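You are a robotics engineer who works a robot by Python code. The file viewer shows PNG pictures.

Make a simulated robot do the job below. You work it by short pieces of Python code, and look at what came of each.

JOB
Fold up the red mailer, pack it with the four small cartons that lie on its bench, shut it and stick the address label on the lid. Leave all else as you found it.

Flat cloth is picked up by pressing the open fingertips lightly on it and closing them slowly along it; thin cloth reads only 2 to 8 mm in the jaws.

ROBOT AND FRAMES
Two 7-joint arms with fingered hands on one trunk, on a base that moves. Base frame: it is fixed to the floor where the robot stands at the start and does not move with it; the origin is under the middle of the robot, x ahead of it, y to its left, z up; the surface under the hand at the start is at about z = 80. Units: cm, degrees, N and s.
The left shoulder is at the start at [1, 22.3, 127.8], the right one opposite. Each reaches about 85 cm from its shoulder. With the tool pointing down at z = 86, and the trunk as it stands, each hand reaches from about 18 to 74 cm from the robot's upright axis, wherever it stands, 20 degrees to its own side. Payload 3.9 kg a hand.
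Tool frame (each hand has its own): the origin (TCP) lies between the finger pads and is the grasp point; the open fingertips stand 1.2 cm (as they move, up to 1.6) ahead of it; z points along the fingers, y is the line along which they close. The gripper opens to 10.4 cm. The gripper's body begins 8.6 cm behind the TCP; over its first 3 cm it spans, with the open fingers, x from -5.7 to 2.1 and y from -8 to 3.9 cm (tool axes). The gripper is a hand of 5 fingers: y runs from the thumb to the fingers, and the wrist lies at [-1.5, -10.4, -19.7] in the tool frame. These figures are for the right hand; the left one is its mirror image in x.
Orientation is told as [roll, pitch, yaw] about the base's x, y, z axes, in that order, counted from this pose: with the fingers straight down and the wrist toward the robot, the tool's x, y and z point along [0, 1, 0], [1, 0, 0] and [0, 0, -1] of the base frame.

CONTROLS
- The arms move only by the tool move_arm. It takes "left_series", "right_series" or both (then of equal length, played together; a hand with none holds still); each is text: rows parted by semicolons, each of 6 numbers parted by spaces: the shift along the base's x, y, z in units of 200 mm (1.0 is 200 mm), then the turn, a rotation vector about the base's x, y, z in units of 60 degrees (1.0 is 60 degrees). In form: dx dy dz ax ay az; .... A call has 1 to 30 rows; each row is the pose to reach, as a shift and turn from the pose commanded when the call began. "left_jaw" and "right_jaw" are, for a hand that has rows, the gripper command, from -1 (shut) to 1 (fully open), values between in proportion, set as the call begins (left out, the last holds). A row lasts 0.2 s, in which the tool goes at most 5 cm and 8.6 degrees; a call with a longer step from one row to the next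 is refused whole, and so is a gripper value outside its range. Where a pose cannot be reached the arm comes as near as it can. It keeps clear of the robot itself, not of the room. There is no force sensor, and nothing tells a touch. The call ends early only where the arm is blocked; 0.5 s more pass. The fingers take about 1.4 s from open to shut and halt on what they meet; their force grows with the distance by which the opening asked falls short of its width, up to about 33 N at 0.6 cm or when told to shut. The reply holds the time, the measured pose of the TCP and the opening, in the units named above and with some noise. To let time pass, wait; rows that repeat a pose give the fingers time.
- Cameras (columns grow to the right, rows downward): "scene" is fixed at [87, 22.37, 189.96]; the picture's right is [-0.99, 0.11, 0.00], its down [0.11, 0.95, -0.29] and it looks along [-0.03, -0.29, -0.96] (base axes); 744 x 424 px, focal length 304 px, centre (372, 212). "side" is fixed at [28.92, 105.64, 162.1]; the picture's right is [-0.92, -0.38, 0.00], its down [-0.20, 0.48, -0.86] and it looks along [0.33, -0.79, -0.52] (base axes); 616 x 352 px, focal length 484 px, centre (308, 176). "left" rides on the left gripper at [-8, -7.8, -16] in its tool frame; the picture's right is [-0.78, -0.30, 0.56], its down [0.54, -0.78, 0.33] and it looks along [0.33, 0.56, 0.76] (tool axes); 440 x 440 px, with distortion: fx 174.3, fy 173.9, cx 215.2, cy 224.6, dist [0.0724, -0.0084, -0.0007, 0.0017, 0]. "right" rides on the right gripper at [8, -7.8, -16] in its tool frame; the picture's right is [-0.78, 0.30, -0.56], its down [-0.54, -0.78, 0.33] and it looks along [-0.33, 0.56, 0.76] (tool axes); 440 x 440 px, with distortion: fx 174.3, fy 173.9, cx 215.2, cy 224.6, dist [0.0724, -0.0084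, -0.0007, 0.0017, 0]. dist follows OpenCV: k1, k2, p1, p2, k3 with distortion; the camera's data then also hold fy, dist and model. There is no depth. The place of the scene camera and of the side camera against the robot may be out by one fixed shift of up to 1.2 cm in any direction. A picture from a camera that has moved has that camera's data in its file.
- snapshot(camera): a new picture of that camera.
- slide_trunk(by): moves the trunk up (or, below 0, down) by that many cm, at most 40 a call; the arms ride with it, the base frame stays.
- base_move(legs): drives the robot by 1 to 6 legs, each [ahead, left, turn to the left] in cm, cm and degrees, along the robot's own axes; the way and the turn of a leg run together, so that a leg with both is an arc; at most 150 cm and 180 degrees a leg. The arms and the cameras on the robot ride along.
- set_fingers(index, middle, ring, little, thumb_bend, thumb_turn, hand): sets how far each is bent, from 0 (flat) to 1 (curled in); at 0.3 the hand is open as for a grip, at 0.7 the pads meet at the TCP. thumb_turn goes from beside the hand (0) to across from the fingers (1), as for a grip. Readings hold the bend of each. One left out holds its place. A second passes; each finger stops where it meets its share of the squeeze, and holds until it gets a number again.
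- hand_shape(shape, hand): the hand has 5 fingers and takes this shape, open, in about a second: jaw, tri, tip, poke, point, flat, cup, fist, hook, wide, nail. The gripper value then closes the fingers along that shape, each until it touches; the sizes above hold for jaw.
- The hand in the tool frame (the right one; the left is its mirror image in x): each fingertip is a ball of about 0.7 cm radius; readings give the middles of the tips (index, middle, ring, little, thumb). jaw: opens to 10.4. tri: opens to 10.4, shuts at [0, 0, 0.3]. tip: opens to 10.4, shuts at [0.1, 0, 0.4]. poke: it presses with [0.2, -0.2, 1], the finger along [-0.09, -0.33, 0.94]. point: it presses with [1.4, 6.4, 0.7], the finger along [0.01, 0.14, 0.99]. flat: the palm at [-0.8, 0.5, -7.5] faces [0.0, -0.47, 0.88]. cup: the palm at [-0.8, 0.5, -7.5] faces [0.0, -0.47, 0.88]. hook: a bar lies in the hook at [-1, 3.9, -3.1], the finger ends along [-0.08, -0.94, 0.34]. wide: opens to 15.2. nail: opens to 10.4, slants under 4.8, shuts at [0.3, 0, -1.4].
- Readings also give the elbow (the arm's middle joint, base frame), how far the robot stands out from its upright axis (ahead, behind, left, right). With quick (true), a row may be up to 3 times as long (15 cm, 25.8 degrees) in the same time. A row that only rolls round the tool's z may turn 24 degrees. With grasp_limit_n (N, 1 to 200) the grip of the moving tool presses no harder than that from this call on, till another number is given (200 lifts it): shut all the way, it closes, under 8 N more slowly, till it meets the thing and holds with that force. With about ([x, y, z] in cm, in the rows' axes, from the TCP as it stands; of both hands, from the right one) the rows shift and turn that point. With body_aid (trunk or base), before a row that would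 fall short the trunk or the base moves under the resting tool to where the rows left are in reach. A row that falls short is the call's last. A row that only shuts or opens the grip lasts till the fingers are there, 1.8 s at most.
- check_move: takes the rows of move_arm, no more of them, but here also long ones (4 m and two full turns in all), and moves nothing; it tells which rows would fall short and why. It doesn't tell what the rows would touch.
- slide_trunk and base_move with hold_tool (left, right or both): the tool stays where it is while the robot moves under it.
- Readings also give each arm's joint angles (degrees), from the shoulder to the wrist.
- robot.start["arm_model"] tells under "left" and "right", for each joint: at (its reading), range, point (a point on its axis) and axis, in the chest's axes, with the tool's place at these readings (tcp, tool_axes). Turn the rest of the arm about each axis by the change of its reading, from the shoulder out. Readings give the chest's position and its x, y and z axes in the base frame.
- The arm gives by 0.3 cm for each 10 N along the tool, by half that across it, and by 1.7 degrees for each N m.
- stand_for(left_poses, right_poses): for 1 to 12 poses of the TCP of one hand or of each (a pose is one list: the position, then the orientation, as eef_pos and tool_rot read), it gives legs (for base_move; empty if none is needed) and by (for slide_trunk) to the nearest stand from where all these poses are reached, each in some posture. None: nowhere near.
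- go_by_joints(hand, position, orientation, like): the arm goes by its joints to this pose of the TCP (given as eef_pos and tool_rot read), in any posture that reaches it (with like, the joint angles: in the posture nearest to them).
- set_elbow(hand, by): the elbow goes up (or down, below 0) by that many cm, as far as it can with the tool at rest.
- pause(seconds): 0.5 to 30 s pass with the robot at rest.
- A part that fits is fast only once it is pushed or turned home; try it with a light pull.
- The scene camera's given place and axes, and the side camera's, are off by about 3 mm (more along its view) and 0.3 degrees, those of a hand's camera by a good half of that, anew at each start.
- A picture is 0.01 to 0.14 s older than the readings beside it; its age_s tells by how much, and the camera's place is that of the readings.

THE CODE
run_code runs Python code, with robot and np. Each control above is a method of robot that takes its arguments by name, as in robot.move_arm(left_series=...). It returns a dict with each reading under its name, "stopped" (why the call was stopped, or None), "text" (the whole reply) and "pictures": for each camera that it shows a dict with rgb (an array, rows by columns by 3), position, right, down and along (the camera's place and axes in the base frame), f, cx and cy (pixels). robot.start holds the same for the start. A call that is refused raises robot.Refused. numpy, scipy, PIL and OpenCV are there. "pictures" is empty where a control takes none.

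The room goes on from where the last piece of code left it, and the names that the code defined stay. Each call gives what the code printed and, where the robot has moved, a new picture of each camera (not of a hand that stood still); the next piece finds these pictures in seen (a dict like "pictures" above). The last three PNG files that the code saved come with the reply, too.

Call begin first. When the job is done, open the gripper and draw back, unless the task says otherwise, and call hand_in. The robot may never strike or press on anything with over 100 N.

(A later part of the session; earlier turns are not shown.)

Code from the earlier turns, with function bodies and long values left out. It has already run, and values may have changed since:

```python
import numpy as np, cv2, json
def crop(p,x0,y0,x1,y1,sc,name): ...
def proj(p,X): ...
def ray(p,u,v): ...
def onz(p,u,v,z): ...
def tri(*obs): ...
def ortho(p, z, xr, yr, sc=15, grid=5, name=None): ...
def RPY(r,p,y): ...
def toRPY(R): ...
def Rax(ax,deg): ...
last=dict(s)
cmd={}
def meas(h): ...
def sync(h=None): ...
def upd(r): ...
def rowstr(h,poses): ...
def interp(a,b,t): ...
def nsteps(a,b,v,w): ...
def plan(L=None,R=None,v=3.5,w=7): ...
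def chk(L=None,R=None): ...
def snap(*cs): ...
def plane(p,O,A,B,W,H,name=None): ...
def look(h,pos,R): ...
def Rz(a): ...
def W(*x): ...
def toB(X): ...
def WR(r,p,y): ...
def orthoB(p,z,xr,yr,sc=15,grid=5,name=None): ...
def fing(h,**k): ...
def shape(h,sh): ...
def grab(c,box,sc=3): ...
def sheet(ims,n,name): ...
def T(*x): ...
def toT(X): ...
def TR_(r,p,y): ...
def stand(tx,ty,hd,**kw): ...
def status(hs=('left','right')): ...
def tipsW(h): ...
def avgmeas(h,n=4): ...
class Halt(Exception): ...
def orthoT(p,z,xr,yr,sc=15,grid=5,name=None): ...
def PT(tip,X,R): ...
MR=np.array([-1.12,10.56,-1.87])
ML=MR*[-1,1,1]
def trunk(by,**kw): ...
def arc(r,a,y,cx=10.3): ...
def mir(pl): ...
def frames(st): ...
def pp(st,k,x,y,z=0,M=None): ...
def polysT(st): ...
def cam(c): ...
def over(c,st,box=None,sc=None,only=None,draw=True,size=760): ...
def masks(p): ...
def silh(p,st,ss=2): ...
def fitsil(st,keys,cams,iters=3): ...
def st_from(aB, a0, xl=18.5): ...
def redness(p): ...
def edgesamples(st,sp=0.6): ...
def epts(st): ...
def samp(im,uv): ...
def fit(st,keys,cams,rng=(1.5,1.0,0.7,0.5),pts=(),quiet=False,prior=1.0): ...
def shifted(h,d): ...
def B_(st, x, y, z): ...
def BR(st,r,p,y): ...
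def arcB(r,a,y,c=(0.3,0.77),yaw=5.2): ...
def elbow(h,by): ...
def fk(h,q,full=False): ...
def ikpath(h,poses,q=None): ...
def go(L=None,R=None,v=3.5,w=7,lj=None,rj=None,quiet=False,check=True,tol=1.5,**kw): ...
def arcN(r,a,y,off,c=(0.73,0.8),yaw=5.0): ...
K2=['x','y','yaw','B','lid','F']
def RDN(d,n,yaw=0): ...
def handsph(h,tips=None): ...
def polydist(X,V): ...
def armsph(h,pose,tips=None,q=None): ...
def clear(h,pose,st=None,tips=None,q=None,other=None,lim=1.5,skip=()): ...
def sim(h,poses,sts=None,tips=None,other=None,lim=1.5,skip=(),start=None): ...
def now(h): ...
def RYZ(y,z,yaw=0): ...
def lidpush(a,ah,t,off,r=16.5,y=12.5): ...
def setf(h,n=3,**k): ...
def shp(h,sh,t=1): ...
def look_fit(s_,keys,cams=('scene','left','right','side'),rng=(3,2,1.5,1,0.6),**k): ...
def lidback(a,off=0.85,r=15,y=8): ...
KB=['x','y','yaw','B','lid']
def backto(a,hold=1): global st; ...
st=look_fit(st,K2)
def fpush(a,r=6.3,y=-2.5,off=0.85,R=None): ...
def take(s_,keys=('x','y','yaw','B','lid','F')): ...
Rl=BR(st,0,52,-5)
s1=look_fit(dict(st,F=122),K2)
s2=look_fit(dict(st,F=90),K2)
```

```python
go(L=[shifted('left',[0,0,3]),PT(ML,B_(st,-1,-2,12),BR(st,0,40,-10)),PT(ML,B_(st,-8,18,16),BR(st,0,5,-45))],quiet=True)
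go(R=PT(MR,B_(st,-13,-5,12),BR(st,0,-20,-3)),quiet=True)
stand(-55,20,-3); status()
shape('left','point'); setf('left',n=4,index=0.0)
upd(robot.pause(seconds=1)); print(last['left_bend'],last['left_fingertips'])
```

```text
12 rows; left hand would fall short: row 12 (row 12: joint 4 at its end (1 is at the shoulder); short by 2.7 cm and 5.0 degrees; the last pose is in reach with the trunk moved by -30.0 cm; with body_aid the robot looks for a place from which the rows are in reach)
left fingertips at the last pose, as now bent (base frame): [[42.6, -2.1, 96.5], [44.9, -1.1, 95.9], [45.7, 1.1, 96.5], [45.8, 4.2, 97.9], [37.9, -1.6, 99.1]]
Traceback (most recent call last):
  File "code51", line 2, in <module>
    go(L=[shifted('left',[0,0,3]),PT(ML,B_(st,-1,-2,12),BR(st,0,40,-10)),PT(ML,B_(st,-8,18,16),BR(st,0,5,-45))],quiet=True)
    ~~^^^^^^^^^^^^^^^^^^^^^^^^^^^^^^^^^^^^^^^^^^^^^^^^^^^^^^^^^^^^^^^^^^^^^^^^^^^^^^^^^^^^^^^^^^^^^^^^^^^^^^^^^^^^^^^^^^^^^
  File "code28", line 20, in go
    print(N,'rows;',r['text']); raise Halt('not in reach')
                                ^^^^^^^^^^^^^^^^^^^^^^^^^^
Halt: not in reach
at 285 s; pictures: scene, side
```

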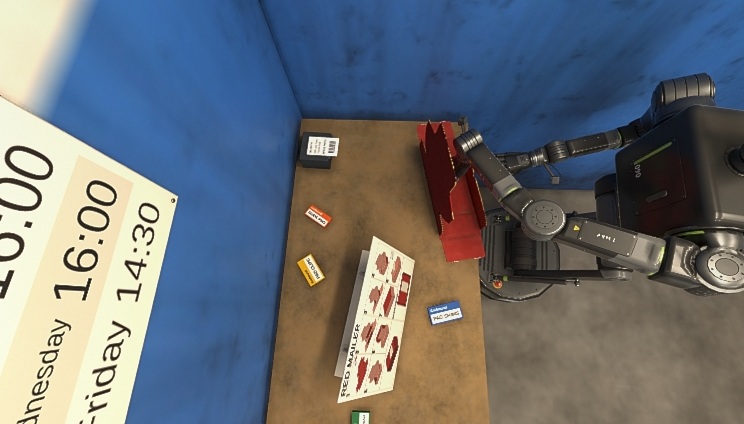

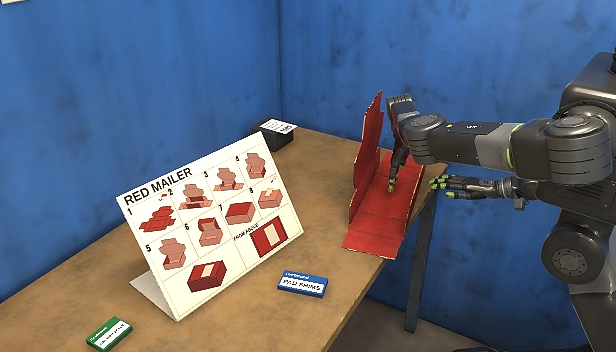

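```python
go(L=[shifted('left',[0,0,3]),PT(ML,B_(st,-1,-2,11),BR(st,0,40,-10)),PT(ML,B_(st,-2,20,12),BR(st,0,5,-75))],quiet=True)
go(R=PT(MR,B_(st,-12,-5,11),BR(st,0,-20,-3)),quiet=True)
stand(-55,20,-3); status()
shape('left','point'); setf('left',n=4,index=0.0)
upd(robot.pause(seconds=1)); print(last['left_bend'],last['left_fingertips'])
```

```text
stop None robot at T [-54.76  20.38] -2.8999999999999995 out [44.4, 33.3, 58.5, 40.2]
left T [-19.72  37.6   11.02] rot [  0.2   5.1 -59.9] err [0. 0. 0.] 0.0 gap 0.01 elbowT [-38.  71.  39.] q [70, 68, -93, 125, 68, -45, 4]
right T [-25.9    1.26   5.68] rot [ -0.1 -19.8  12.3] err [0. 0. 0.] 0.0 gap 9.62 elbowT [-70. -13.  17.] q [-32, 21, -9, 137, 5, -44, 9]
left [0.0, 1.0, 0.99, 1.0, 0.98, 0.87] [[-1.19, 9.67, -2.48], [1.0, -0.63, -5.67], [2.48, -1.06, -6.22], [3.75, -1.06, -6.72], [-1.81, 2.97, -2.65]]
[0.0, 1.0, 0.99, 1.0, 0.98, 0.87] [[-1.19, 9.67, -2.48], [1.0, -0.63, -5.67], [2.48, -1.06, -6.22], [3.75, -1.06, -6.72], [-1.81, 2.97, -2.65]]
at 296 s; pictures: scene, right, left, side
```

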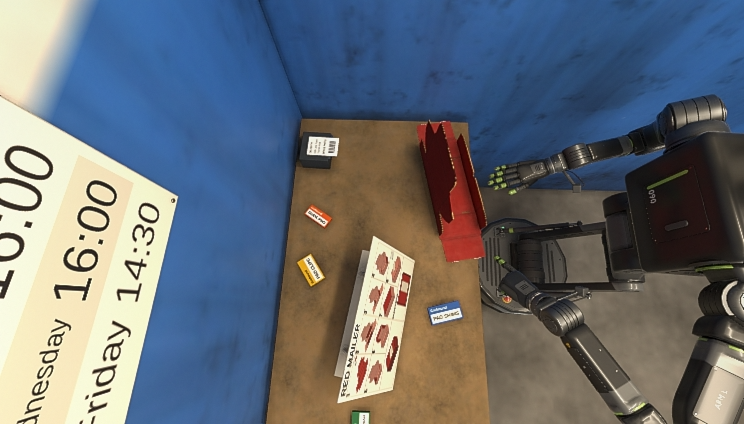

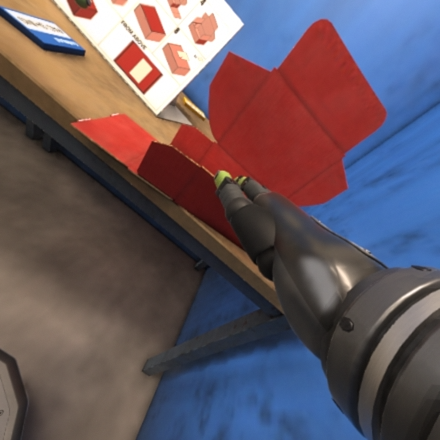

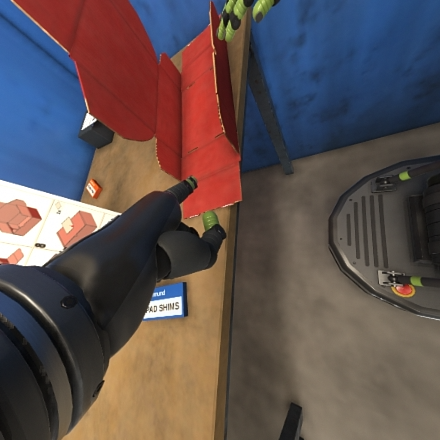

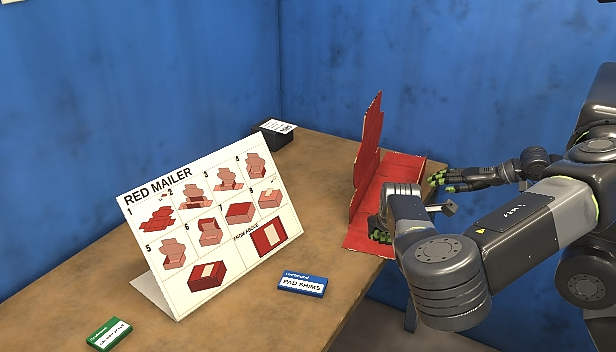

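```python
IL=np.array([-1.19,9.67,-2.48])
st=look_fit(st,K2)
Rr=BR(st,0,27,3)
Rp=[PT(MR,B_(st,-4,-4,12),BR(st,0,0,0)),PT(MR,B_(st,1.5,-3.5,5),BR(st,0,20,3)),PT(MR,B_(st,1.2,-3.5,2.2),Rr)]
sim('right',Rp,st)
def earX(fb,sg,a,r=5.5,z=3.2,off=0.85):
    # fb=-1 front, +1 back; sg=+1 left, -1 right
    c,s_=np.cos(np.radians(a)),np.sin(np.radians(a))
    return np.array([fb*(7.65-r*s_+off*c),sg*(11.6+r*c+off*s_),z])
def earL(fb,a,**k): return PT(IL,B_(st,*earX(fb,1,a,**k)),BR(st,0,-3,-85 if fb<0 else -92))
A=[0,30,60,90,110,126]
sim('left',[earL(-1,-15)]+[earL(-1,a) for a in A],[st]+[dict(st,eFL=a) for a in A],other=armsph('right',Rp[-1]))
sim('left',[earL(1,-15)]+[earL(1,a) for a in A],[st]+[dict(st,eFL=92,eBL=a) for a in A],other=armsph('right',Rp[-1]))
```

```text
fit n [150, 217, 147, 217] rms 0.72 x=-4.9(0.0) y=-0.8(0.0) yaw=10.2(0.1) B=87.6(0.4) lid=3.8(0.6) F=90.5(0.5)
0 q [1, 32, -5, 129, 29, -84, 12] e0.00 el [-54. -19.  16.] 
1 q [24, 26, -19, 103, 32, -98, 8] e0.00 el [-42. -17.  18.] 
2 q [28, 25, -22, 96, 32, -102, 7] e0.00 el [-41. -16.  18.] base:midT 1.3
0 q [60, 42, -98, 106, 60, -30, -1] e0.00 el [-30.  61.  30.] eFL:idxT 1.4,idx2 1.5
1 q [61, 42, -99, 103, 64, -29, -6] e0.00 el [-30.  61.  31.] eFL:idxT 0.0,idx2 0.1,idx1 1.2 | iL:mid1 1.5,mid2 1.5
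2 q [64, 40, -100, 98, 74, -28, -14] e0.00 el [-28.  60.  32.] eFL:idxT 0.0,idx2 0.6 | iL:mid1 1.5,mid2 1.5
3 q [65, 36, -100, 91, 81, -28, -20] e0.00 el [-27.  59.  32.] eFL:idxT 0.0,idx2 1.0 | iL:mid1 1.5,mid2 1.5
4 q [66, 31, -99, 86, 83, -29, -21] e0.00 el [-26.  56.  31.] eFL:idxT -0.0,idx2 1.1 | iL:mid1 1.5,mid2 1.5
5 q [66, 28, -99, 84, 82, -29, -19] e0.00 el [-25.  55.  31.] eFL:idxT -0.0,idx2 1.0 | sL:mid1 1.5,mid2 1.5
6 q [66, 26, -99, 84, 80, -29, -16] e0.00 el [-25.  53.  31.] eFL:idxT -0.0,idx2 0.8 | sL:mid1 1.5,mid2 1.5
0 q [63, 20, -82, 44, 114, -52, -74] e0.00 el [-24.  50.  30.] card:lit1 3.9,lit2 3.9 | eBL:idxT 1.3,idx2 1.3
1 q [63, 24, -83, 51, 112, -50, -70] e0.00 el [-25.  52.  30.] eBL:idxT -0.1,idx2 -0.1,idx1 1.1
2 q [62, 28, -86, 62, 109, -46, -63] e0.00 el [-26.  54.  30.] eBL:idxT -0.1,idx2 0.5
3 q [63, 28, -88, 68, 106, -42, -57] e0.00 el [-26.  55.  30.] eBL:idxT -0.1,idx2 0.9 | iL:mid1 1.5,mid2 1.5
4 q [63, 25, -90, 68, 103, -40, -52] e0.00 el [-25.  53.  30.] eBL:idxT -0.0,idx2 1.1 | iL:mid1 1.5,mid2 1.5
5 q [64, 22, -90, 66, 103, -40, -51] e0.00 el [-25.  51.  30.] eBL:idxT 0.0,idx2 1.0 | sL:mid1 1.5,mid2 1.5
6 q [64, 19, -90, 62, 104, -41, -52] e0.00 el [-24.  50.  30.] eBL:idxT 0.1,idx2 0.9 | sL:mid1 1.5,mid2 1.5
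at 296 s; pictures: none, as the robot has not moved
```

```python
go(R=Rp); go(R=PT(MR,B_(st,1.2,-3.5,0.2),Rr),v=0.8); print(toT(tipsW('right'))[1])
def earL(fb,a,**k): return PT(IL,B_(st,*earX(fb,1,a,z=3.8,**k)),BR(st,0,-3,-85 if fb<0 else -92))
go(L=[earL(-1,-20,r=10),earL(-1,-15)],quiet=True)
go(L=[earL(-1,a) for a in (0,15,30,45,60,75,90,100,112,124)],v=1)
upd(robot.pause(seconds=1))
K4=K2+['eFL']
s1=look_fit(dict(st,eFL=122),K4); ims=[over('left',s1,size=600,only=['F','eFL','base','B','eBL']),over('right',s1,size=600,only=['F','eFL','base','B','eBL'])]
go(L=[earL(-1,a) for a in (110,95,80,65)],v=1.2,quiet=True)
s2=look_fit(dict(s1,eFL=90),K4); ims+=[over('left',s2,size=600,only=['F','eFL','base','B','eBL']),over('right',s2,size=600,only=['F','eFL','base','B','eBL'])]
sheet(ims,2,'a.png')
```

```text
elbow y -16.8 pred -16.7;  elbow y -19.2 pred -19.4;  elbow y -18.9 pred -19.0;  elbow y -18.2 pred -18.1;right T [-13.26  -5.35   5.39] rot [-0.3 27.  13. ] err [ 0.07 -0.06  0.06] 0.3 gap 9.62 elbowT [-41. -16.  18.] q [27, 25, -21, 96, 32, -102, 7]
right T [-13.27  -5.33   3.66] rot [-0.4 26.  13. ] err [ 0.06 -0.04  0.33] 1.1 gap 9.62 elbowT [-41. -16.  18.] q [26, 25, -22, 95, 31, -98, 7]
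[-3.02 -3.98  0.76]
left T [-10.26  17.55   0.68] rot [ -0.2  -3.3 -74.5] err [ 0.2   0.23 -0.14] 0.4 gap 5.13 elbowT [-25.  54.  31.] q [65, 27, -97, 85, 79, -31, -16]
fit n [130, 141, 80, 222] rms 0.80 x=-1.8(0.0) y=-2.5(0.0) yaw=-9.0(0.1) B=89.7(0.5) lid=3.9(0.7) F=88.7(0.6) eFL=122.0(25.0)
fit n [138, 146, 109, 252] rms 0.75 x=-1.8(0.0) y=-2.5(0.0) yaw=-9.0(0.1) B=89.8(0.5) lid=3.8(0.7) F=88.6(0.6) eFL=90.0(25.0)
at 311 s; pictures: scene, right, left, side, a.png
```

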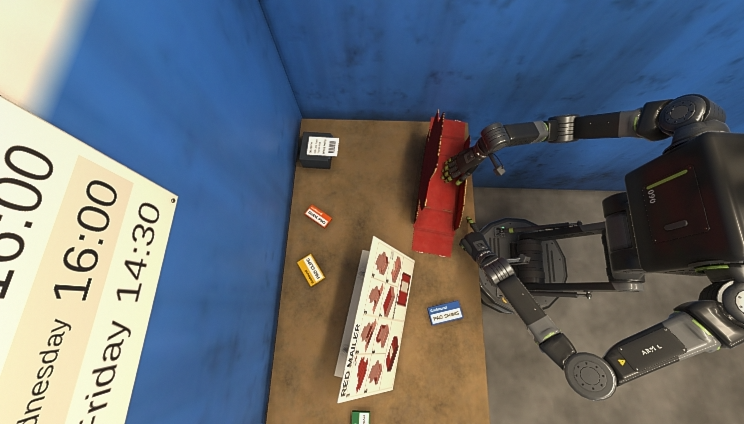

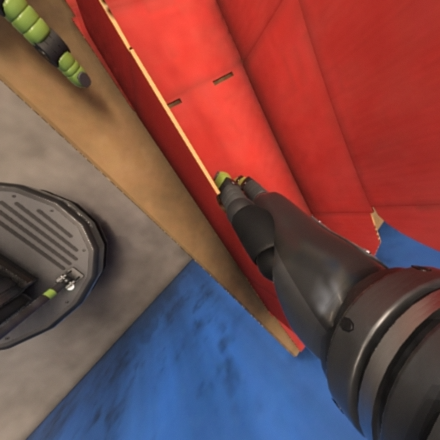

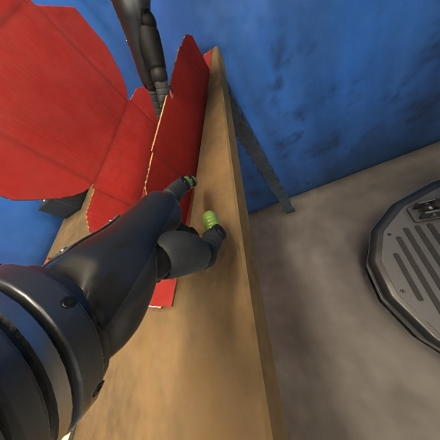

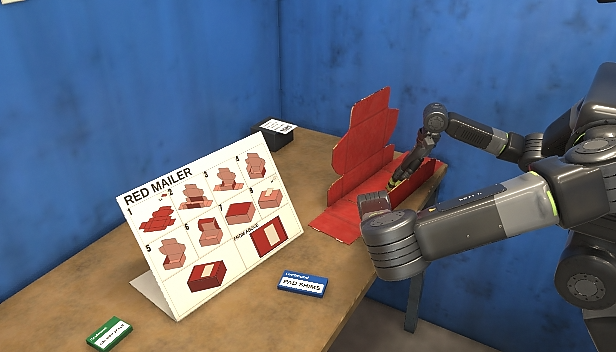

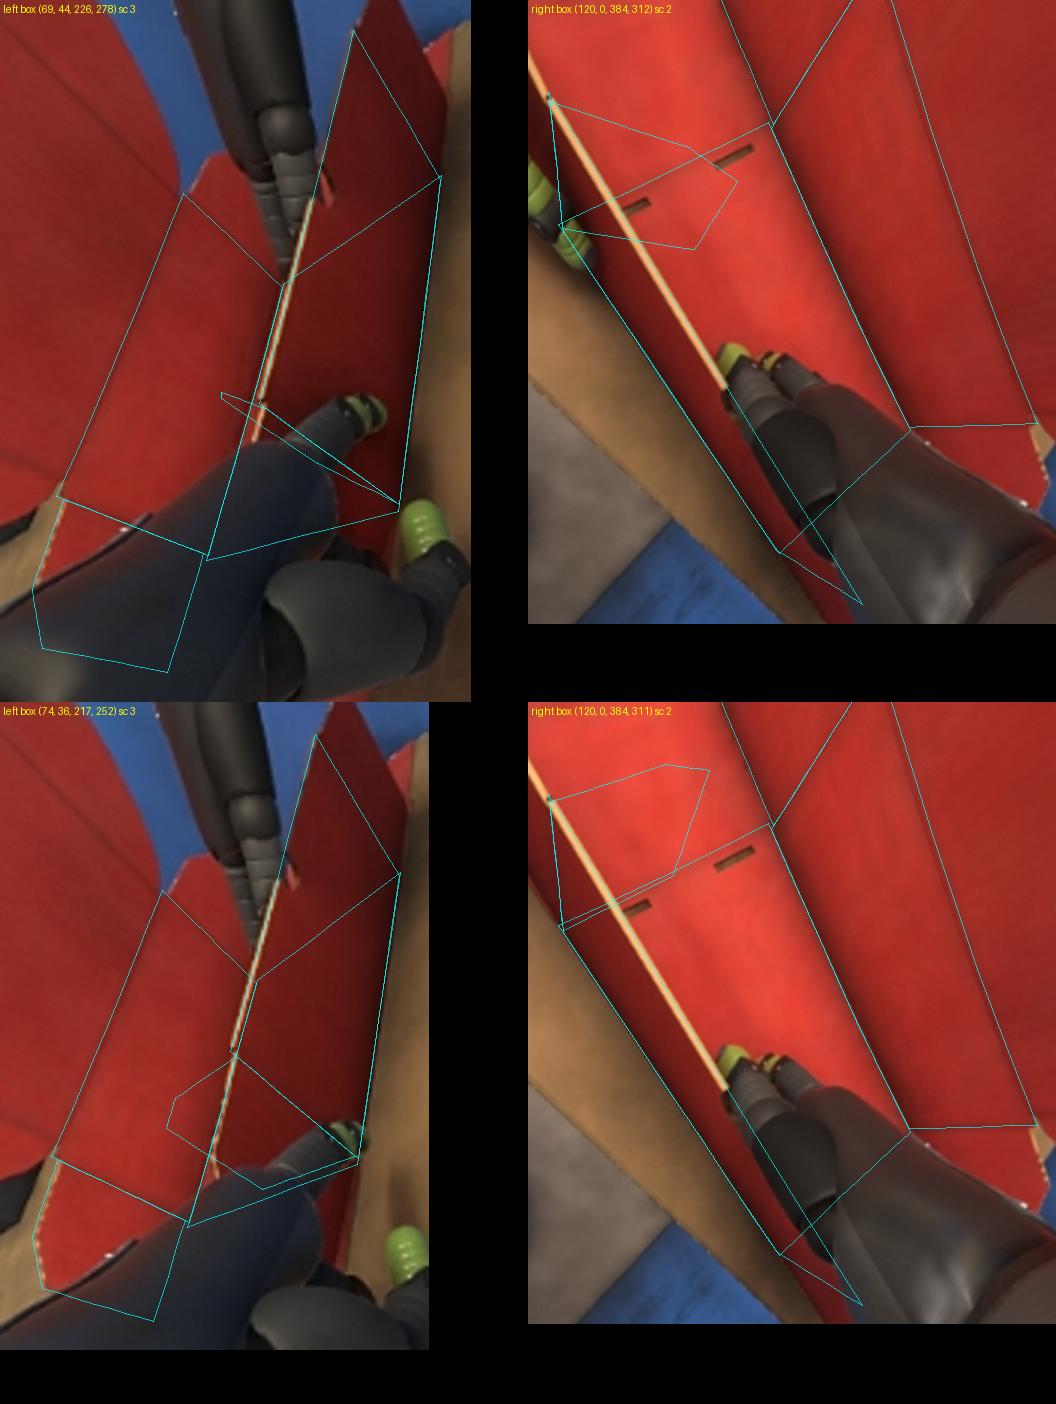

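```python
take(s2); st['eFL']=0
def boxloc(st,Xw): return Rz(-st['yaw'])@(toT(Xw)-[st['x'],st['y'],0])
def rigid(h,s0,s1,n=1):
    out=[]
    for t in (np.arange(n)+1)/n:
        s_={k:s0[k]+(s1[k]-s0[k])*t for k in('x','y','yaw')}
        out.append((B_(s_,*boxloc(s0,cmd[h][0])),Rz(s_['yaw']-s0['yaw'])@cmd[h][1]))
    return out
print(boxloc(st,tipsW('right')[1]),boxloc(st,tipsW('left')[0]))
Rl=BR(st,0,12,-40)
Lp=[shifted('left',[-1.5,4,1]),PT(IL,B_(st,-9,25,6),BR(st,0,5,-50)),PT(IL,B_(st,-3.5,24,3),Rl)]
sim('left',Lp,st)
go(L=Lp,quiet=True); go(L=PT(IL,B_(st,-3.5,24,0.2),Rl),v=0.8)
tgt=dict(x=-6,y=1.5,yaw=8)
go(L=rigid('left',st,tgt,8),R=rigid('right',st,tgt,8),v=1)
st=look_fit(dict(st,**tgt),K2,rng=(4,3,2,1.5,1,0.6))
sheet([over('scene',st,size=700),over('side',st,size=700)],2,'a.png')
```

```text
[-0.67 -1.96  0.62] [-10.91  14.05   3.75]
0 q [65, 43, -98, 98, 82, -30, -22] e0.00 el [-29.  62.  33.] 
1 q [70, 49, -98, 101, 71, -38, 1] e0.00 el [-30.  64.  36.] 
2 q [71, 37, -98, 90, 68, -46, 13] e0.00 el [-26.  59.  34.] 
left T [-7.   30.13 -0.02] rot [ -0.1  10.8 -49.1] err [0.11 0.02 0.2 ] 1.2 gap 5.24 elbowT [-26.  59.  33.] q [68, 36, -98, 87, 66, -42, 12]
left T [-20.61  30.95  -0.14] rot [ -0.2  11.3 -32. ] err [ 0.02 -0.12  0.08] 0.7 gap 5.47 elbowT [-32.  64.  30.] q [56, 47, -96, 117, 32, -58, 56]
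right T [-16.08  -4.72   3.7 ] rot [-0.3 26.  29.6] err [ 0.15 -0.13  0.37] 1.2 gap 9.62 elbowT [-43. -18.  17.] q [23, 28, -24, 101, 36, -98, -4]
fit n [164, 93, 91, 163] rms 0.77 x=-5.5(0.0) y=0.7(0.0) yaw=5.2(0.1) B=90.3(0.5) lid=2.9(0.7) F=86.4(0.5)
at 319 s; pictures: scene, right, left, side, a.png
```

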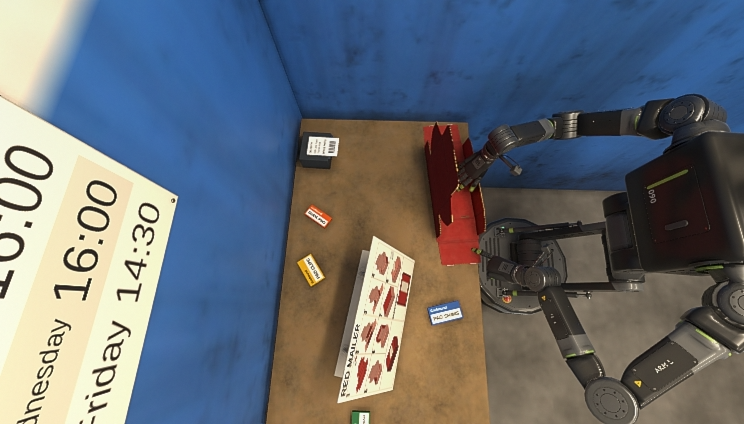

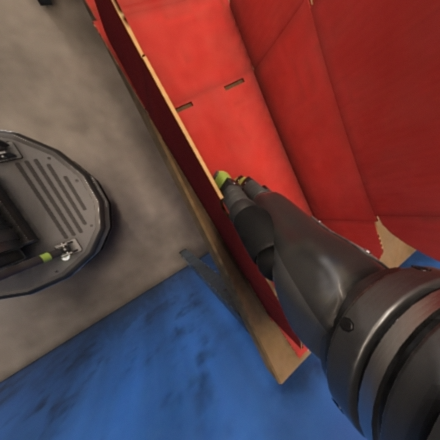

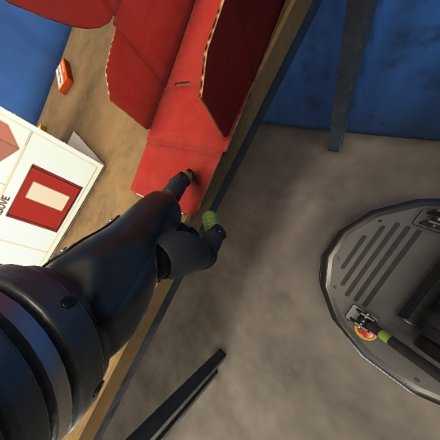

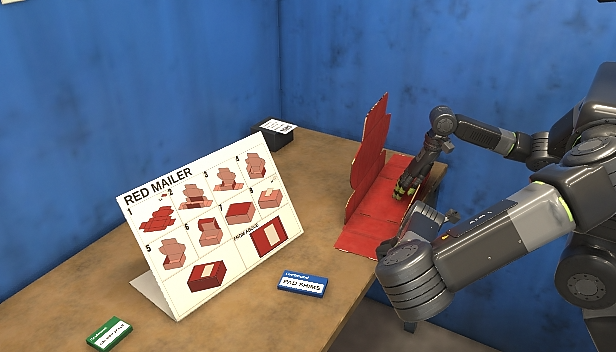

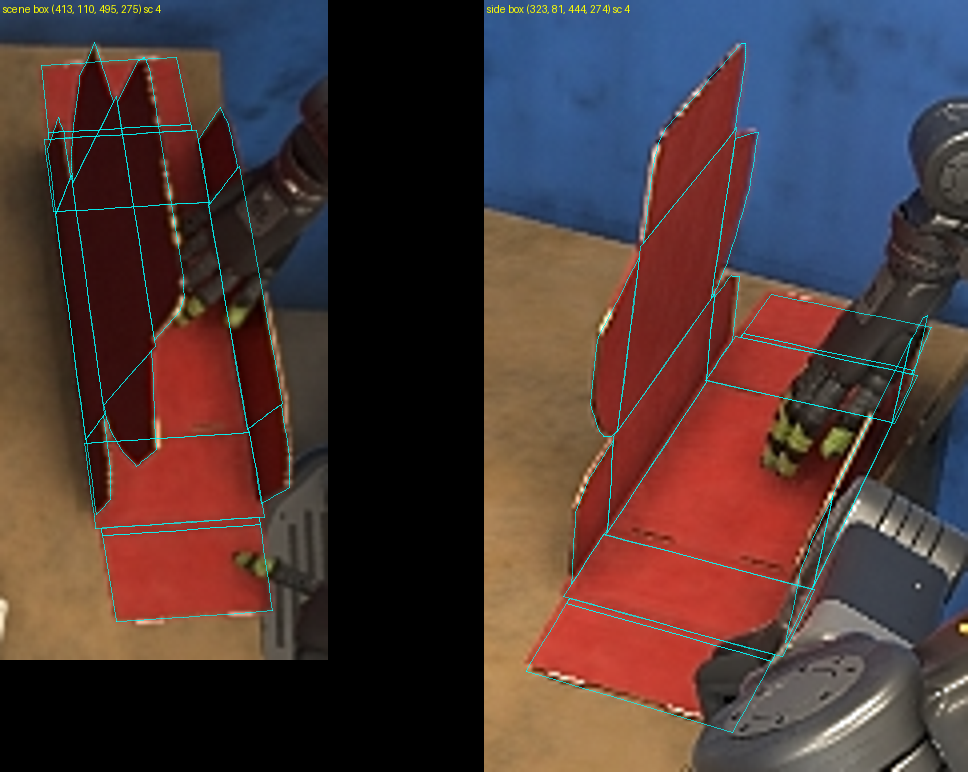

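```python
go(L=shifted('left',[0,0,4]),R=shifted('right',[0,0,2.5]),v=1.5,quiet=True)
Rr=BR(st,0,32,3)
go(R=PT(MR,B_(st,1.0,-2,2.2),Rr),quiet=True); go(R=PT(MR,B_(st,0.7,-2,-0.8),Rr),v=0.6); print(boxloc(st,tipsW('right')[1]),last['right_bend'])
go(L=[PT(IL,B_(st,-10,24,4),BR(st,0,0,-65)),earL(-1,-15)],quiet=True)
st=look_fit(st,K4)
go(L=[earL(-1,a,r=6) for a in (0,15,30,42)],v=0.8)
s1=look_fit(dict(st,eFL=38),K4)
sheet([over('scene',s1,size=700),over('left',s1,size=700,only=['F','eFL','base','B','eBL'])],2,'a.png')
```

```text
right T [-14.5   -1.5    4.11] rot [-0.4 28.8  8.3] err [0.11 0.07 0.9 ] 3.2 gap 9.62 elbowT [-41. -14.  17.] q [26, 21, -25, 97, 28, -103, 15]
[ 1.33 -1.88  0.84] [0.01, 0.0, 0.0, 0.0, 0.32, 0.0]
fit n [167, 152, 66, 205] rms 0.76 x=-5.6(0.0) y=1.1(0.0) yaw=4.9(0.1) B=91.3(0.5) lid=1.6(0.7) F=84.6(0.3) eFL=2.0(2.0)
left T [-11.73  26.81   0.7 ] rot [ -0.3  -3.1 -80.2] err [ 0.04 -0.09 -0.12] 0.3 gap 4.87 elbowT [-27.  60.  36.] q [72, 39, -109, 90, 106, -25, -44]
fit n [172, 209, 107, 219] rms 0.79 x=-5.6(0.0) y=1.1(0.0) yaw=4.9(0.1) B=90.3(0.4) lid=2.8(0.7) F=93.8(0.5) eFL=48.2(9.2)
at 328 s; pictures: scene, right, left, side, a.png
```

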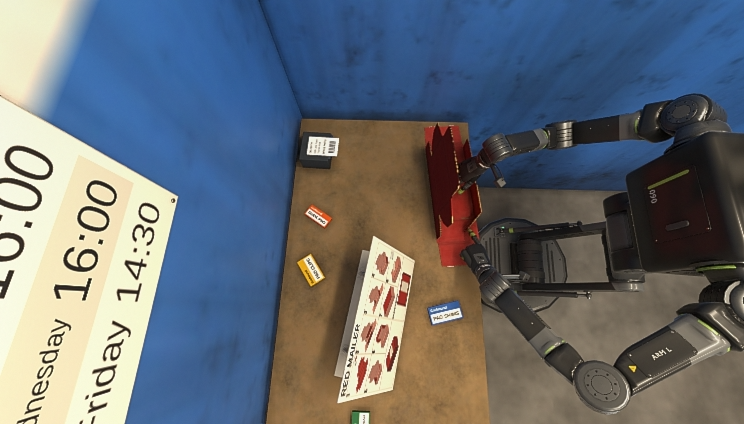

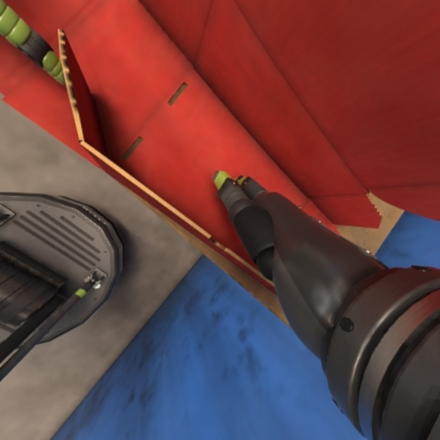

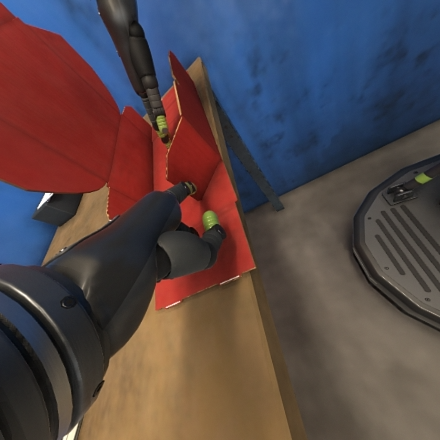

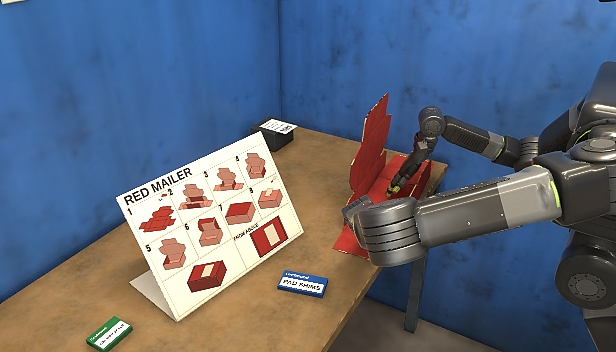

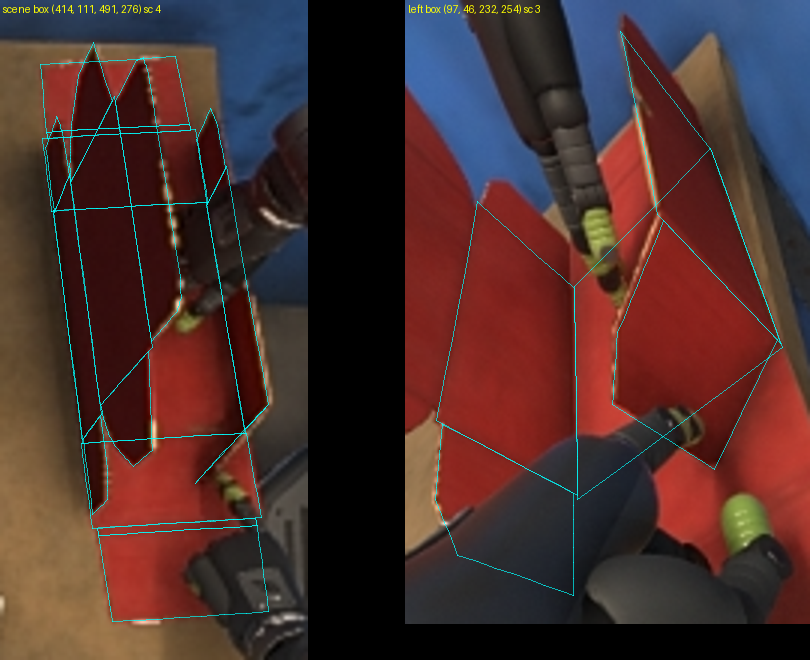

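```python
def tanscore(p):
    r,g,b=[p['rgb'][...,i].astype(np.float32) for i in range(3)]
    g2=np.where((r>g*1.05)&(g>b*1.05),g,0); 
    return cv2.morphologyEx(g2,cv2.MORPH_TOPHAT,np.ones((9,9),np.uint8))
TOPE={'eF':[(-15.4,11.9),(-15.1,16.3),(-14.0,18.8)],'eB':[(15.6,11.9),(15.3,16.3),(14.0,18.8)]}
def scan(st,k,cams,lo,hi,edge=None,panel=None):
    panel=panel or k
    if edge is None: edge=[(x,y*(1 if k[-1]=='L' else -1)) for x,y in TOPE[k[:2]]]
    e=np.array(edge,float); E=np.concatenate([np.linspace(e[i],e[i+1],12) for i in range(len(e)-1)]); A=np.arange(lo,hi,0.5); out=[]
    for c in cams:
        p=cam(c); ts=cv2.GaussianBlur(tanscore(p),(0,0),1.0); sc=[]
        for a in A:
            M=frames(dict(st,**{k:a}))[panel]; X=(np.c_[E,np.zeros(len(E)),np.ones(len(E))]@M.T)[:,:3]
            sc.append(np.clip(samp(ts,proj(p,T(X))[None])[0],0,80).mean())
        sc=np.array(sc); out.append((c,float(A[sc.argmax()]),round(float(sc.max()),1)))
    print(k,out); return out
print(scan(s1,'eFL',['scene','left','right'],20,70))
go(L=[earL(-1,a,r=5.7) for a in (55,70,85,100,112,124)],v=0.9)
upd(robot.pause(seconds=1))
s1=look_fit(dict(st,eFL=122,F=90),K2); scan(s1,'eFL',['scene','left','right'],95,140)
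ims=[over('left',s1,size=600,only=['F','eFL','base','B','eBL']),over('right',s1,size=600,only=['F','eFL','base','B','eBL'])]
go(L=[earL(-1,a) for a in (110,95,80,65)],v=1.2,quiet=True)
s2=look_fit(dict(s1,eFL=90),K2); scan(s2,'eFL',['scene','left','right'],60,120)
ims+=[over('left',s2,size=600,only=['F','eFL','base','B','eBL']),over('right',s2,size=600,only=['F','eFL','base','B','eBL'])]
sheet(ims,2,'a.png')
```

```text
eFL [('scene', 40.5, 38.6), ('left', 54.0, 20.3), ('right', 42.5, 51.4)]
[('scene', 40.5, 38.6), ('left', 54.0, 20.3), ('right', 42.5, 51.4)]
left T [-9.28 19.61  0.86] rot [ -0.3  -3.2 -80. ] err [0.04 0.04 0.04] 0.4 gap 5.81 elbowT [-23.  54.  35.] q [74, 26, -110, 81, 105, -25, -38]
fit n [137, 97, 35, 169] rms 0.83 x=-5.6(0.0) y=1.2(0.0) yaw=4.8(0.1) B=92.0(0.5) lid=0.8(0.6) F=-34.3(0.9)
eFL [('scene', 139.5, 3.3), ('left', 95.0, 0.0), ('right', 126.5, 22.1)]
fit n [148, 101, 32, 161] rms 0.77 x=-5.6(0.0) y=1.0(0.0) yaw=5.5(0.1) B=91.8(0.5) lid=1.2(0.7) F=-35.8(0.8)
eFL [('scene', 119.5, 1.5), ('left', 60.0, 0.0), ('right', 119.5, 18.6)]
at 335 s; pictures: scene, left, side, a.png
```

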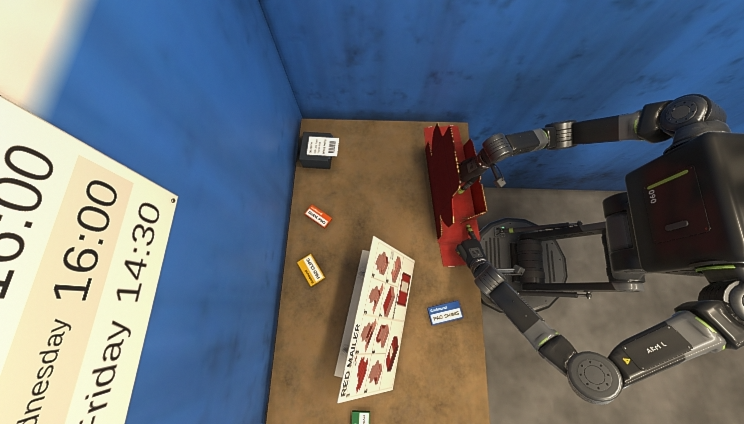

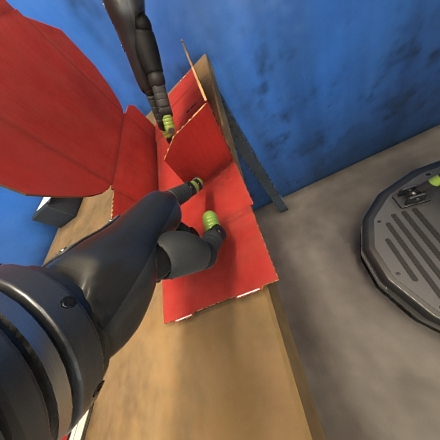

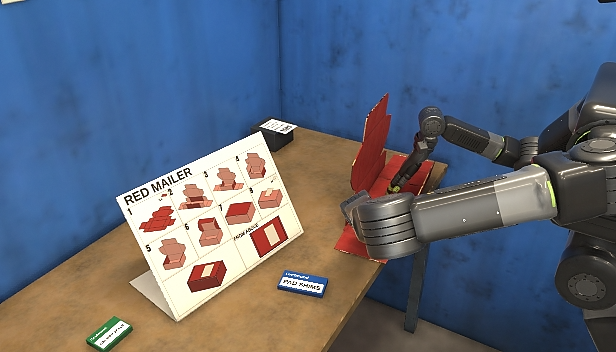

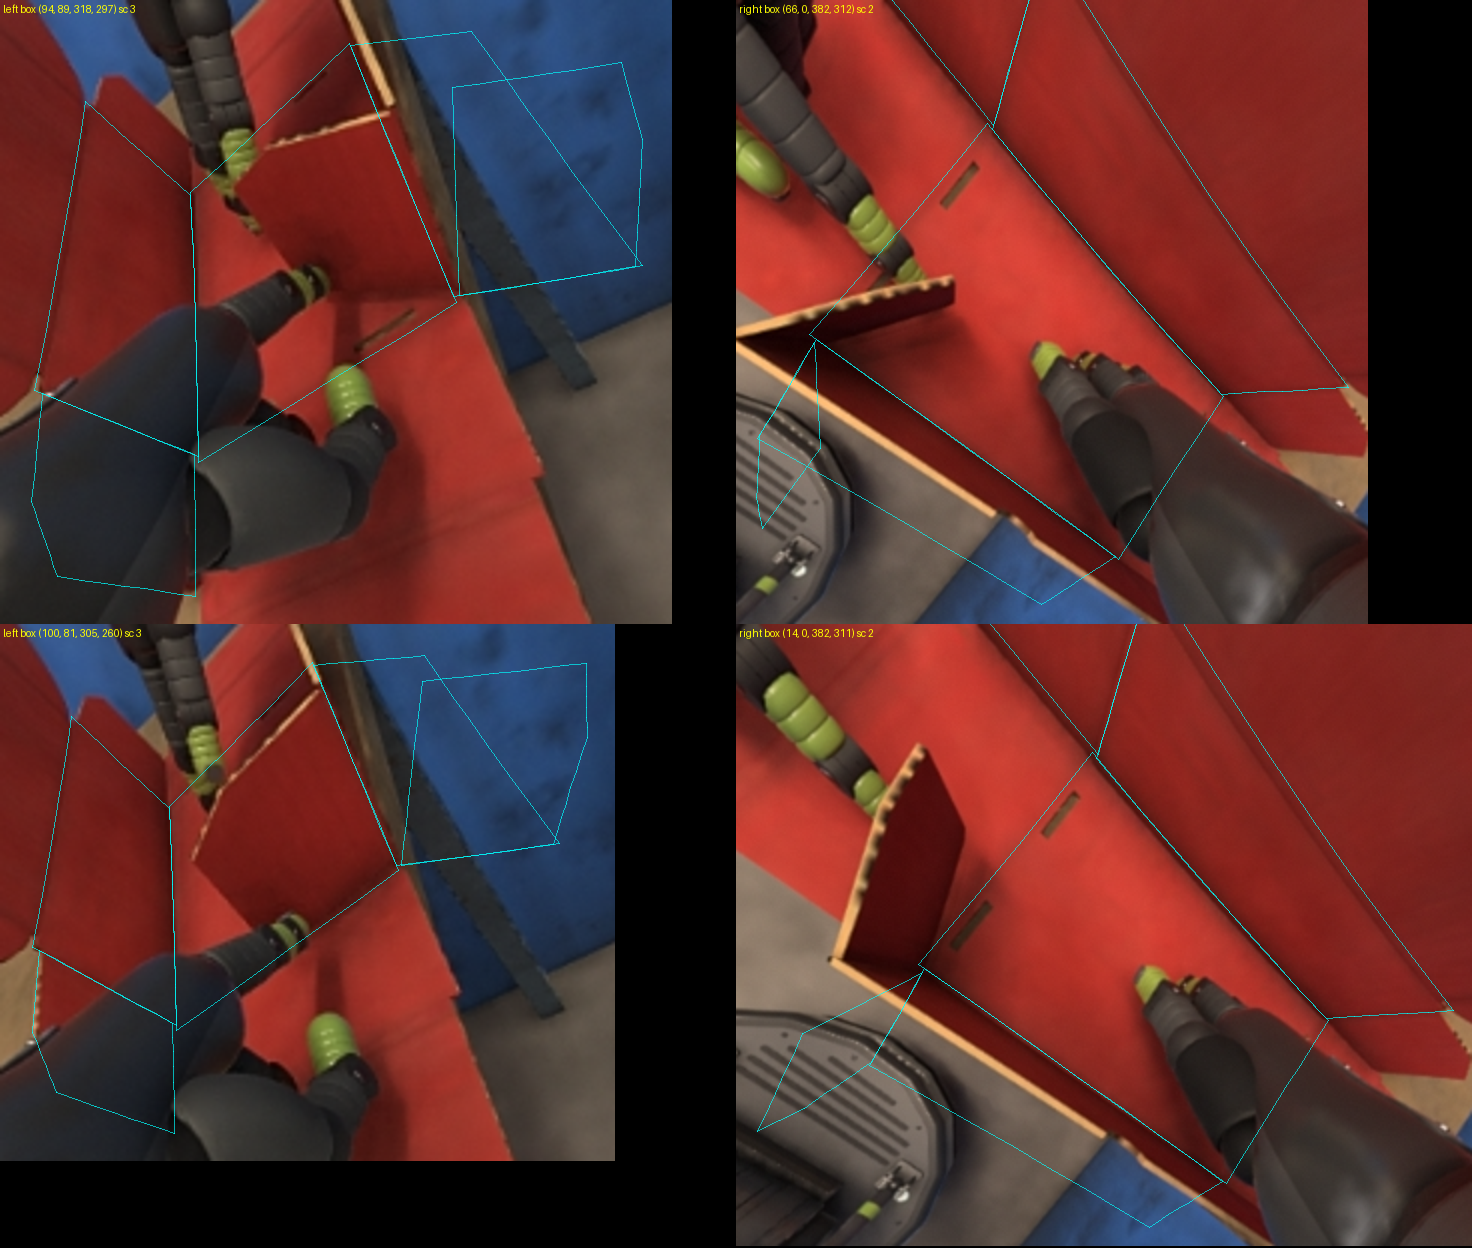

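```python
FE=[(-15.7,-11),(-15.7,11)]
def best(out):
    o=[x for x in out if x[2]>=0.6*max(y[2] for y in out)]; return float(np.average([x[1] for x in o],weights=[x[2] for x in o]))
def measF(st,cams=('scene','left','right')): st['F']=best(scan(st,'F',cams,50,110,edge=FE))
def measE(st,k,cams=('scene','left','right'),lo=30,hi=140): st[k]=best(scan(st,k,cams,lo,hi))
st.update(x=-5.6,y=1.1,yaw=4.9,B=90.5,lid=2.5)
measF(st); measE(st,'eFL')
ON=['F','eFL','base','B','eBL']
sheet([over('left',st,size=700,only=ON),over('right',st,size=700,only=ON)],2,'a.png')
```

```text
F [('scene', 79.0, 23.9), ('left', 79.0, 46.5), ('right', 78.0, 62.3)]
eFL [('scene', 74.5, 27.3), ('left', 101.0, 25.5), ('right', 75.0, 64.3)]
at 335 s; pictures: a.png
```

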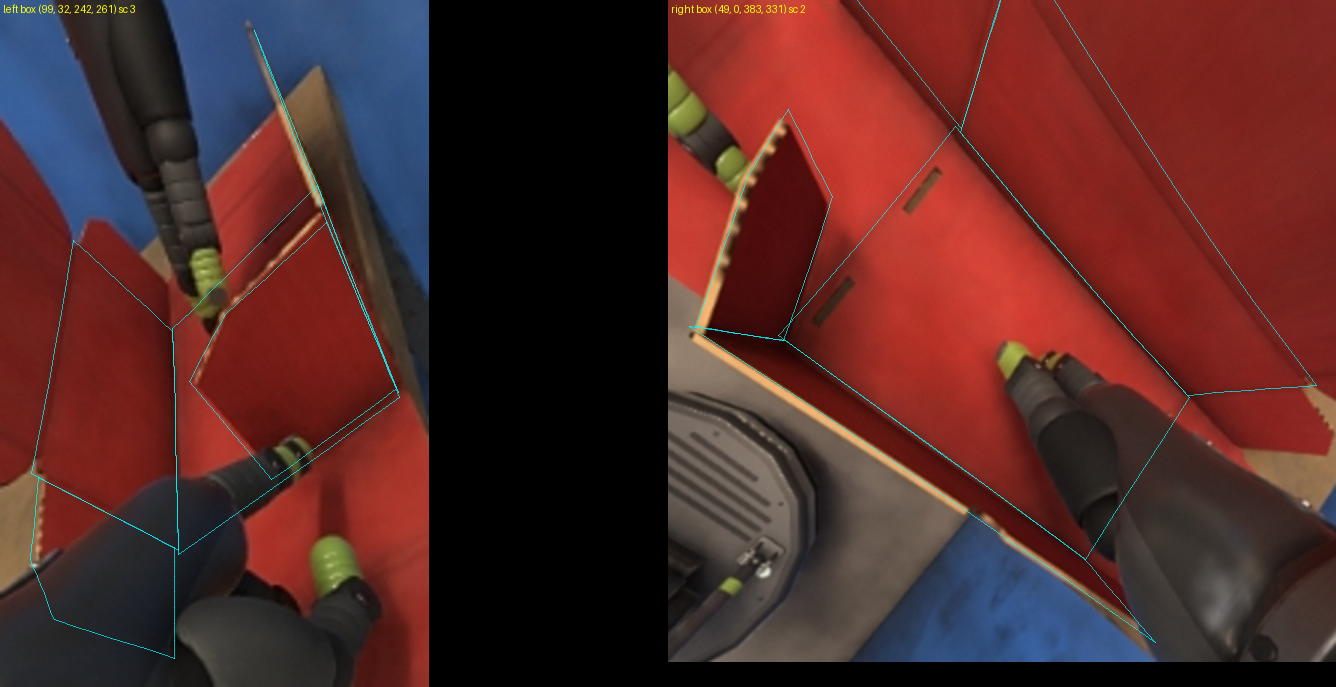

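```python
def earL(fb,a,z=2.6,**k):
    X=earX(fb,1,a,z=z,**k); X[0]+=fb*z*np.tan(np.radians(90-st['F' if fb<0 else 'B']))
    return PT(IL,B_(st,*X),BR(st,0,7,-85 if fb<0 else -92))
def ear_cycle(fb,amax,a0=65,aback=62,r=5.7):
    k='eFL' if fb<0 else 'eBL'
    go(L=[earL(fb,a,r=r) for a in np.linspace(a0,amax,int((amax-a0)/13)+2)],v=0.9,quiet=True); upd(robot.pause(seconds=1.5))
    snap('scene','left','right','side'); measF(st); s_=dict(st); measE(s_,k,('scene','right'),amax-30,amax+10)
    i1=over('right',s_,size=600,only=ON)
    go(L=[earL(fb,a,r=r) for a in np.linspace(amax,aback,6)[1:]],v=1.2,quiet=True)
    snap('scene','left','right','side'); measF(st); measE(st,k,('scene','right'),60,125)
    sheet([i1,over('right',st,size=600,only=ON),over('left',st,size=600,only=ON)],3,'a.png')
ear_cycle(-1,139)
```

```text
F [('scene', 76.5, 19.1), ('left', 79.0, 64.3), ('right', 77.5, 64.9)]
eFL [('scene', 138.0, 23.6), ('right', 133.0, 50.1)]
F [('scene', 76.5, 21.7), ('left', 77.5, 48.1), ('right', 77.0, 57.7)]
eFL [('scene', 102.0, 23.8), ('right', 103.0, 49.2)]
at 343 s; pictures: scene, left, side
```

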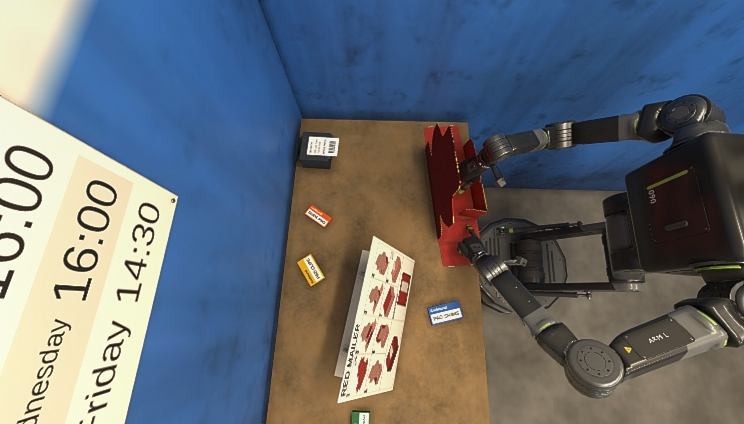

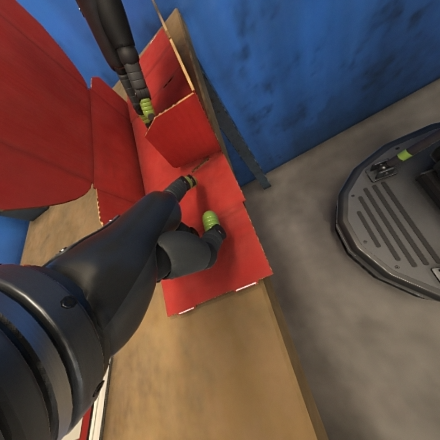

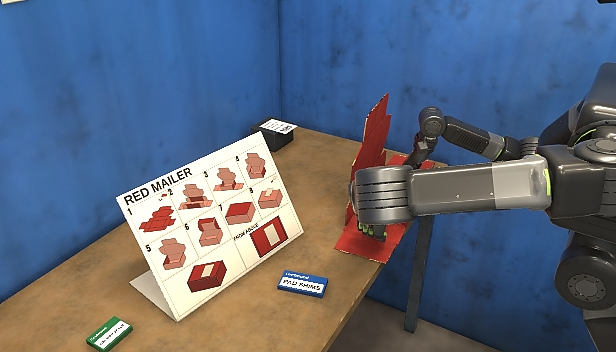

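```python
Lp=[PT(IL,B_(st,-2,19,3.5),BR(st,0,7,-88)),PT(IL,B_(st,3,21.5,3.5),BR(st,0,7,-90)),PT(IL,B_(st,9.3,21,3),BR(st,0,7,-88)),earL(1,-12,r=5.8),earL(1,0,r=5.8)]
sim('left',Lp,st,other=now('right'))
```

```text
0 q [81, 35, -114, 85, 107, -35, -43] e0.00 el [-25.  59.  38.] 
1 q [77, 33, -107, 70, 116, -44, -60] e0.00 el [-25.  58.  37.] 
2 q [74, 24, -102, 48, 122, -52, -71] e0.00 el [-23.  52.  35.] 
3 q [72, 14, -100, 34, 124, -57, -78] e0.00 el [-22.  47.  34.] card:lit1 3.0,lit2 3.0,palm 3.4 | eBL:idxT 1.2,idx2 1.2
4 q [73, 17, -101, 42, 123, -54, -74] e0.00 el [-22.  49.  34.] eBL:idxT -0.0,idx2 0.1,idx1 1.2
at 343 s; pictures: none, as the robot has not moved
```

```python
A=[30,60,90,110,131]
sim('left',[earL(1,a) for a in A],[dict(st,eBL=a) for a in A],other=now('right'),start=Lp[-1])
go(L=Lp[:4],v=2,quiet=True)
go(L=[earL(1,a,r=5.8) for a in (0,15,30,45)],v=0.8)
st['eBL']=42; s1=look_fit(st,KB); take(s1,KB); measE(st,'eBL',('scene','right'),20,70); measF(st)
sheet([over('right',st,size=700,only=ON),over('left',st,size=700,only=ON)],2,'a.png')
```

```text
0 q [76, 22, -109, 55, 124, -47, -68] e0.00 el [-22.  51.  36.] eBL:idxT 0.0,idx2 0.6
1 q [78, 22, -111, 62, 122, -43, -61] e0.00 el [-22.  52.  36.] eBL:idxT 0.1,idx2 0.9
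2 q [79, 20, -113, 64, 120, -41, -57] e0.00 el [-22.  50.  37.] eBL:idxT 0.1,idx2 1.0
3 q [78, 17, -113, 61, 120, -41, -56] e0.00 el [-21.  49.  36.] eBL:idxT 0.1,idx2 1.0
4 q [77, 13, -112, 56, 121, -42, -57] e0.00 el [-21.  46.  36.] eBL:idxT 0.1,idx2 0.8 | wL:palm 1.1,wrist 1.2,ring1 1.4
left T [-2.08 27.71  1.25] rot [ -0.1   6.9 -86.8] err [ 0.11  0.07 -0.07] 0.3 gap 5.07 elbowT [-23.  52.  35.] q [75, 24, -105, 60, 117, -46, -63]
fit n [116, 134, 65, 161] rms 0.88 x=-5.5(0.0) y=1.0(0.0) yaw=5.5(0.1) B=94.7(0.4) lid=-0.0(0.6)
eBL [('scene', 69.5, 22.2), ('right', 61.5, 6.4)]
F [('scene', 76.5, 19.9), ('left', 106.0, 16.6), ('right', 77.0, 62.8)]
at 348 s; pictures: scene, left, side, a.png
```

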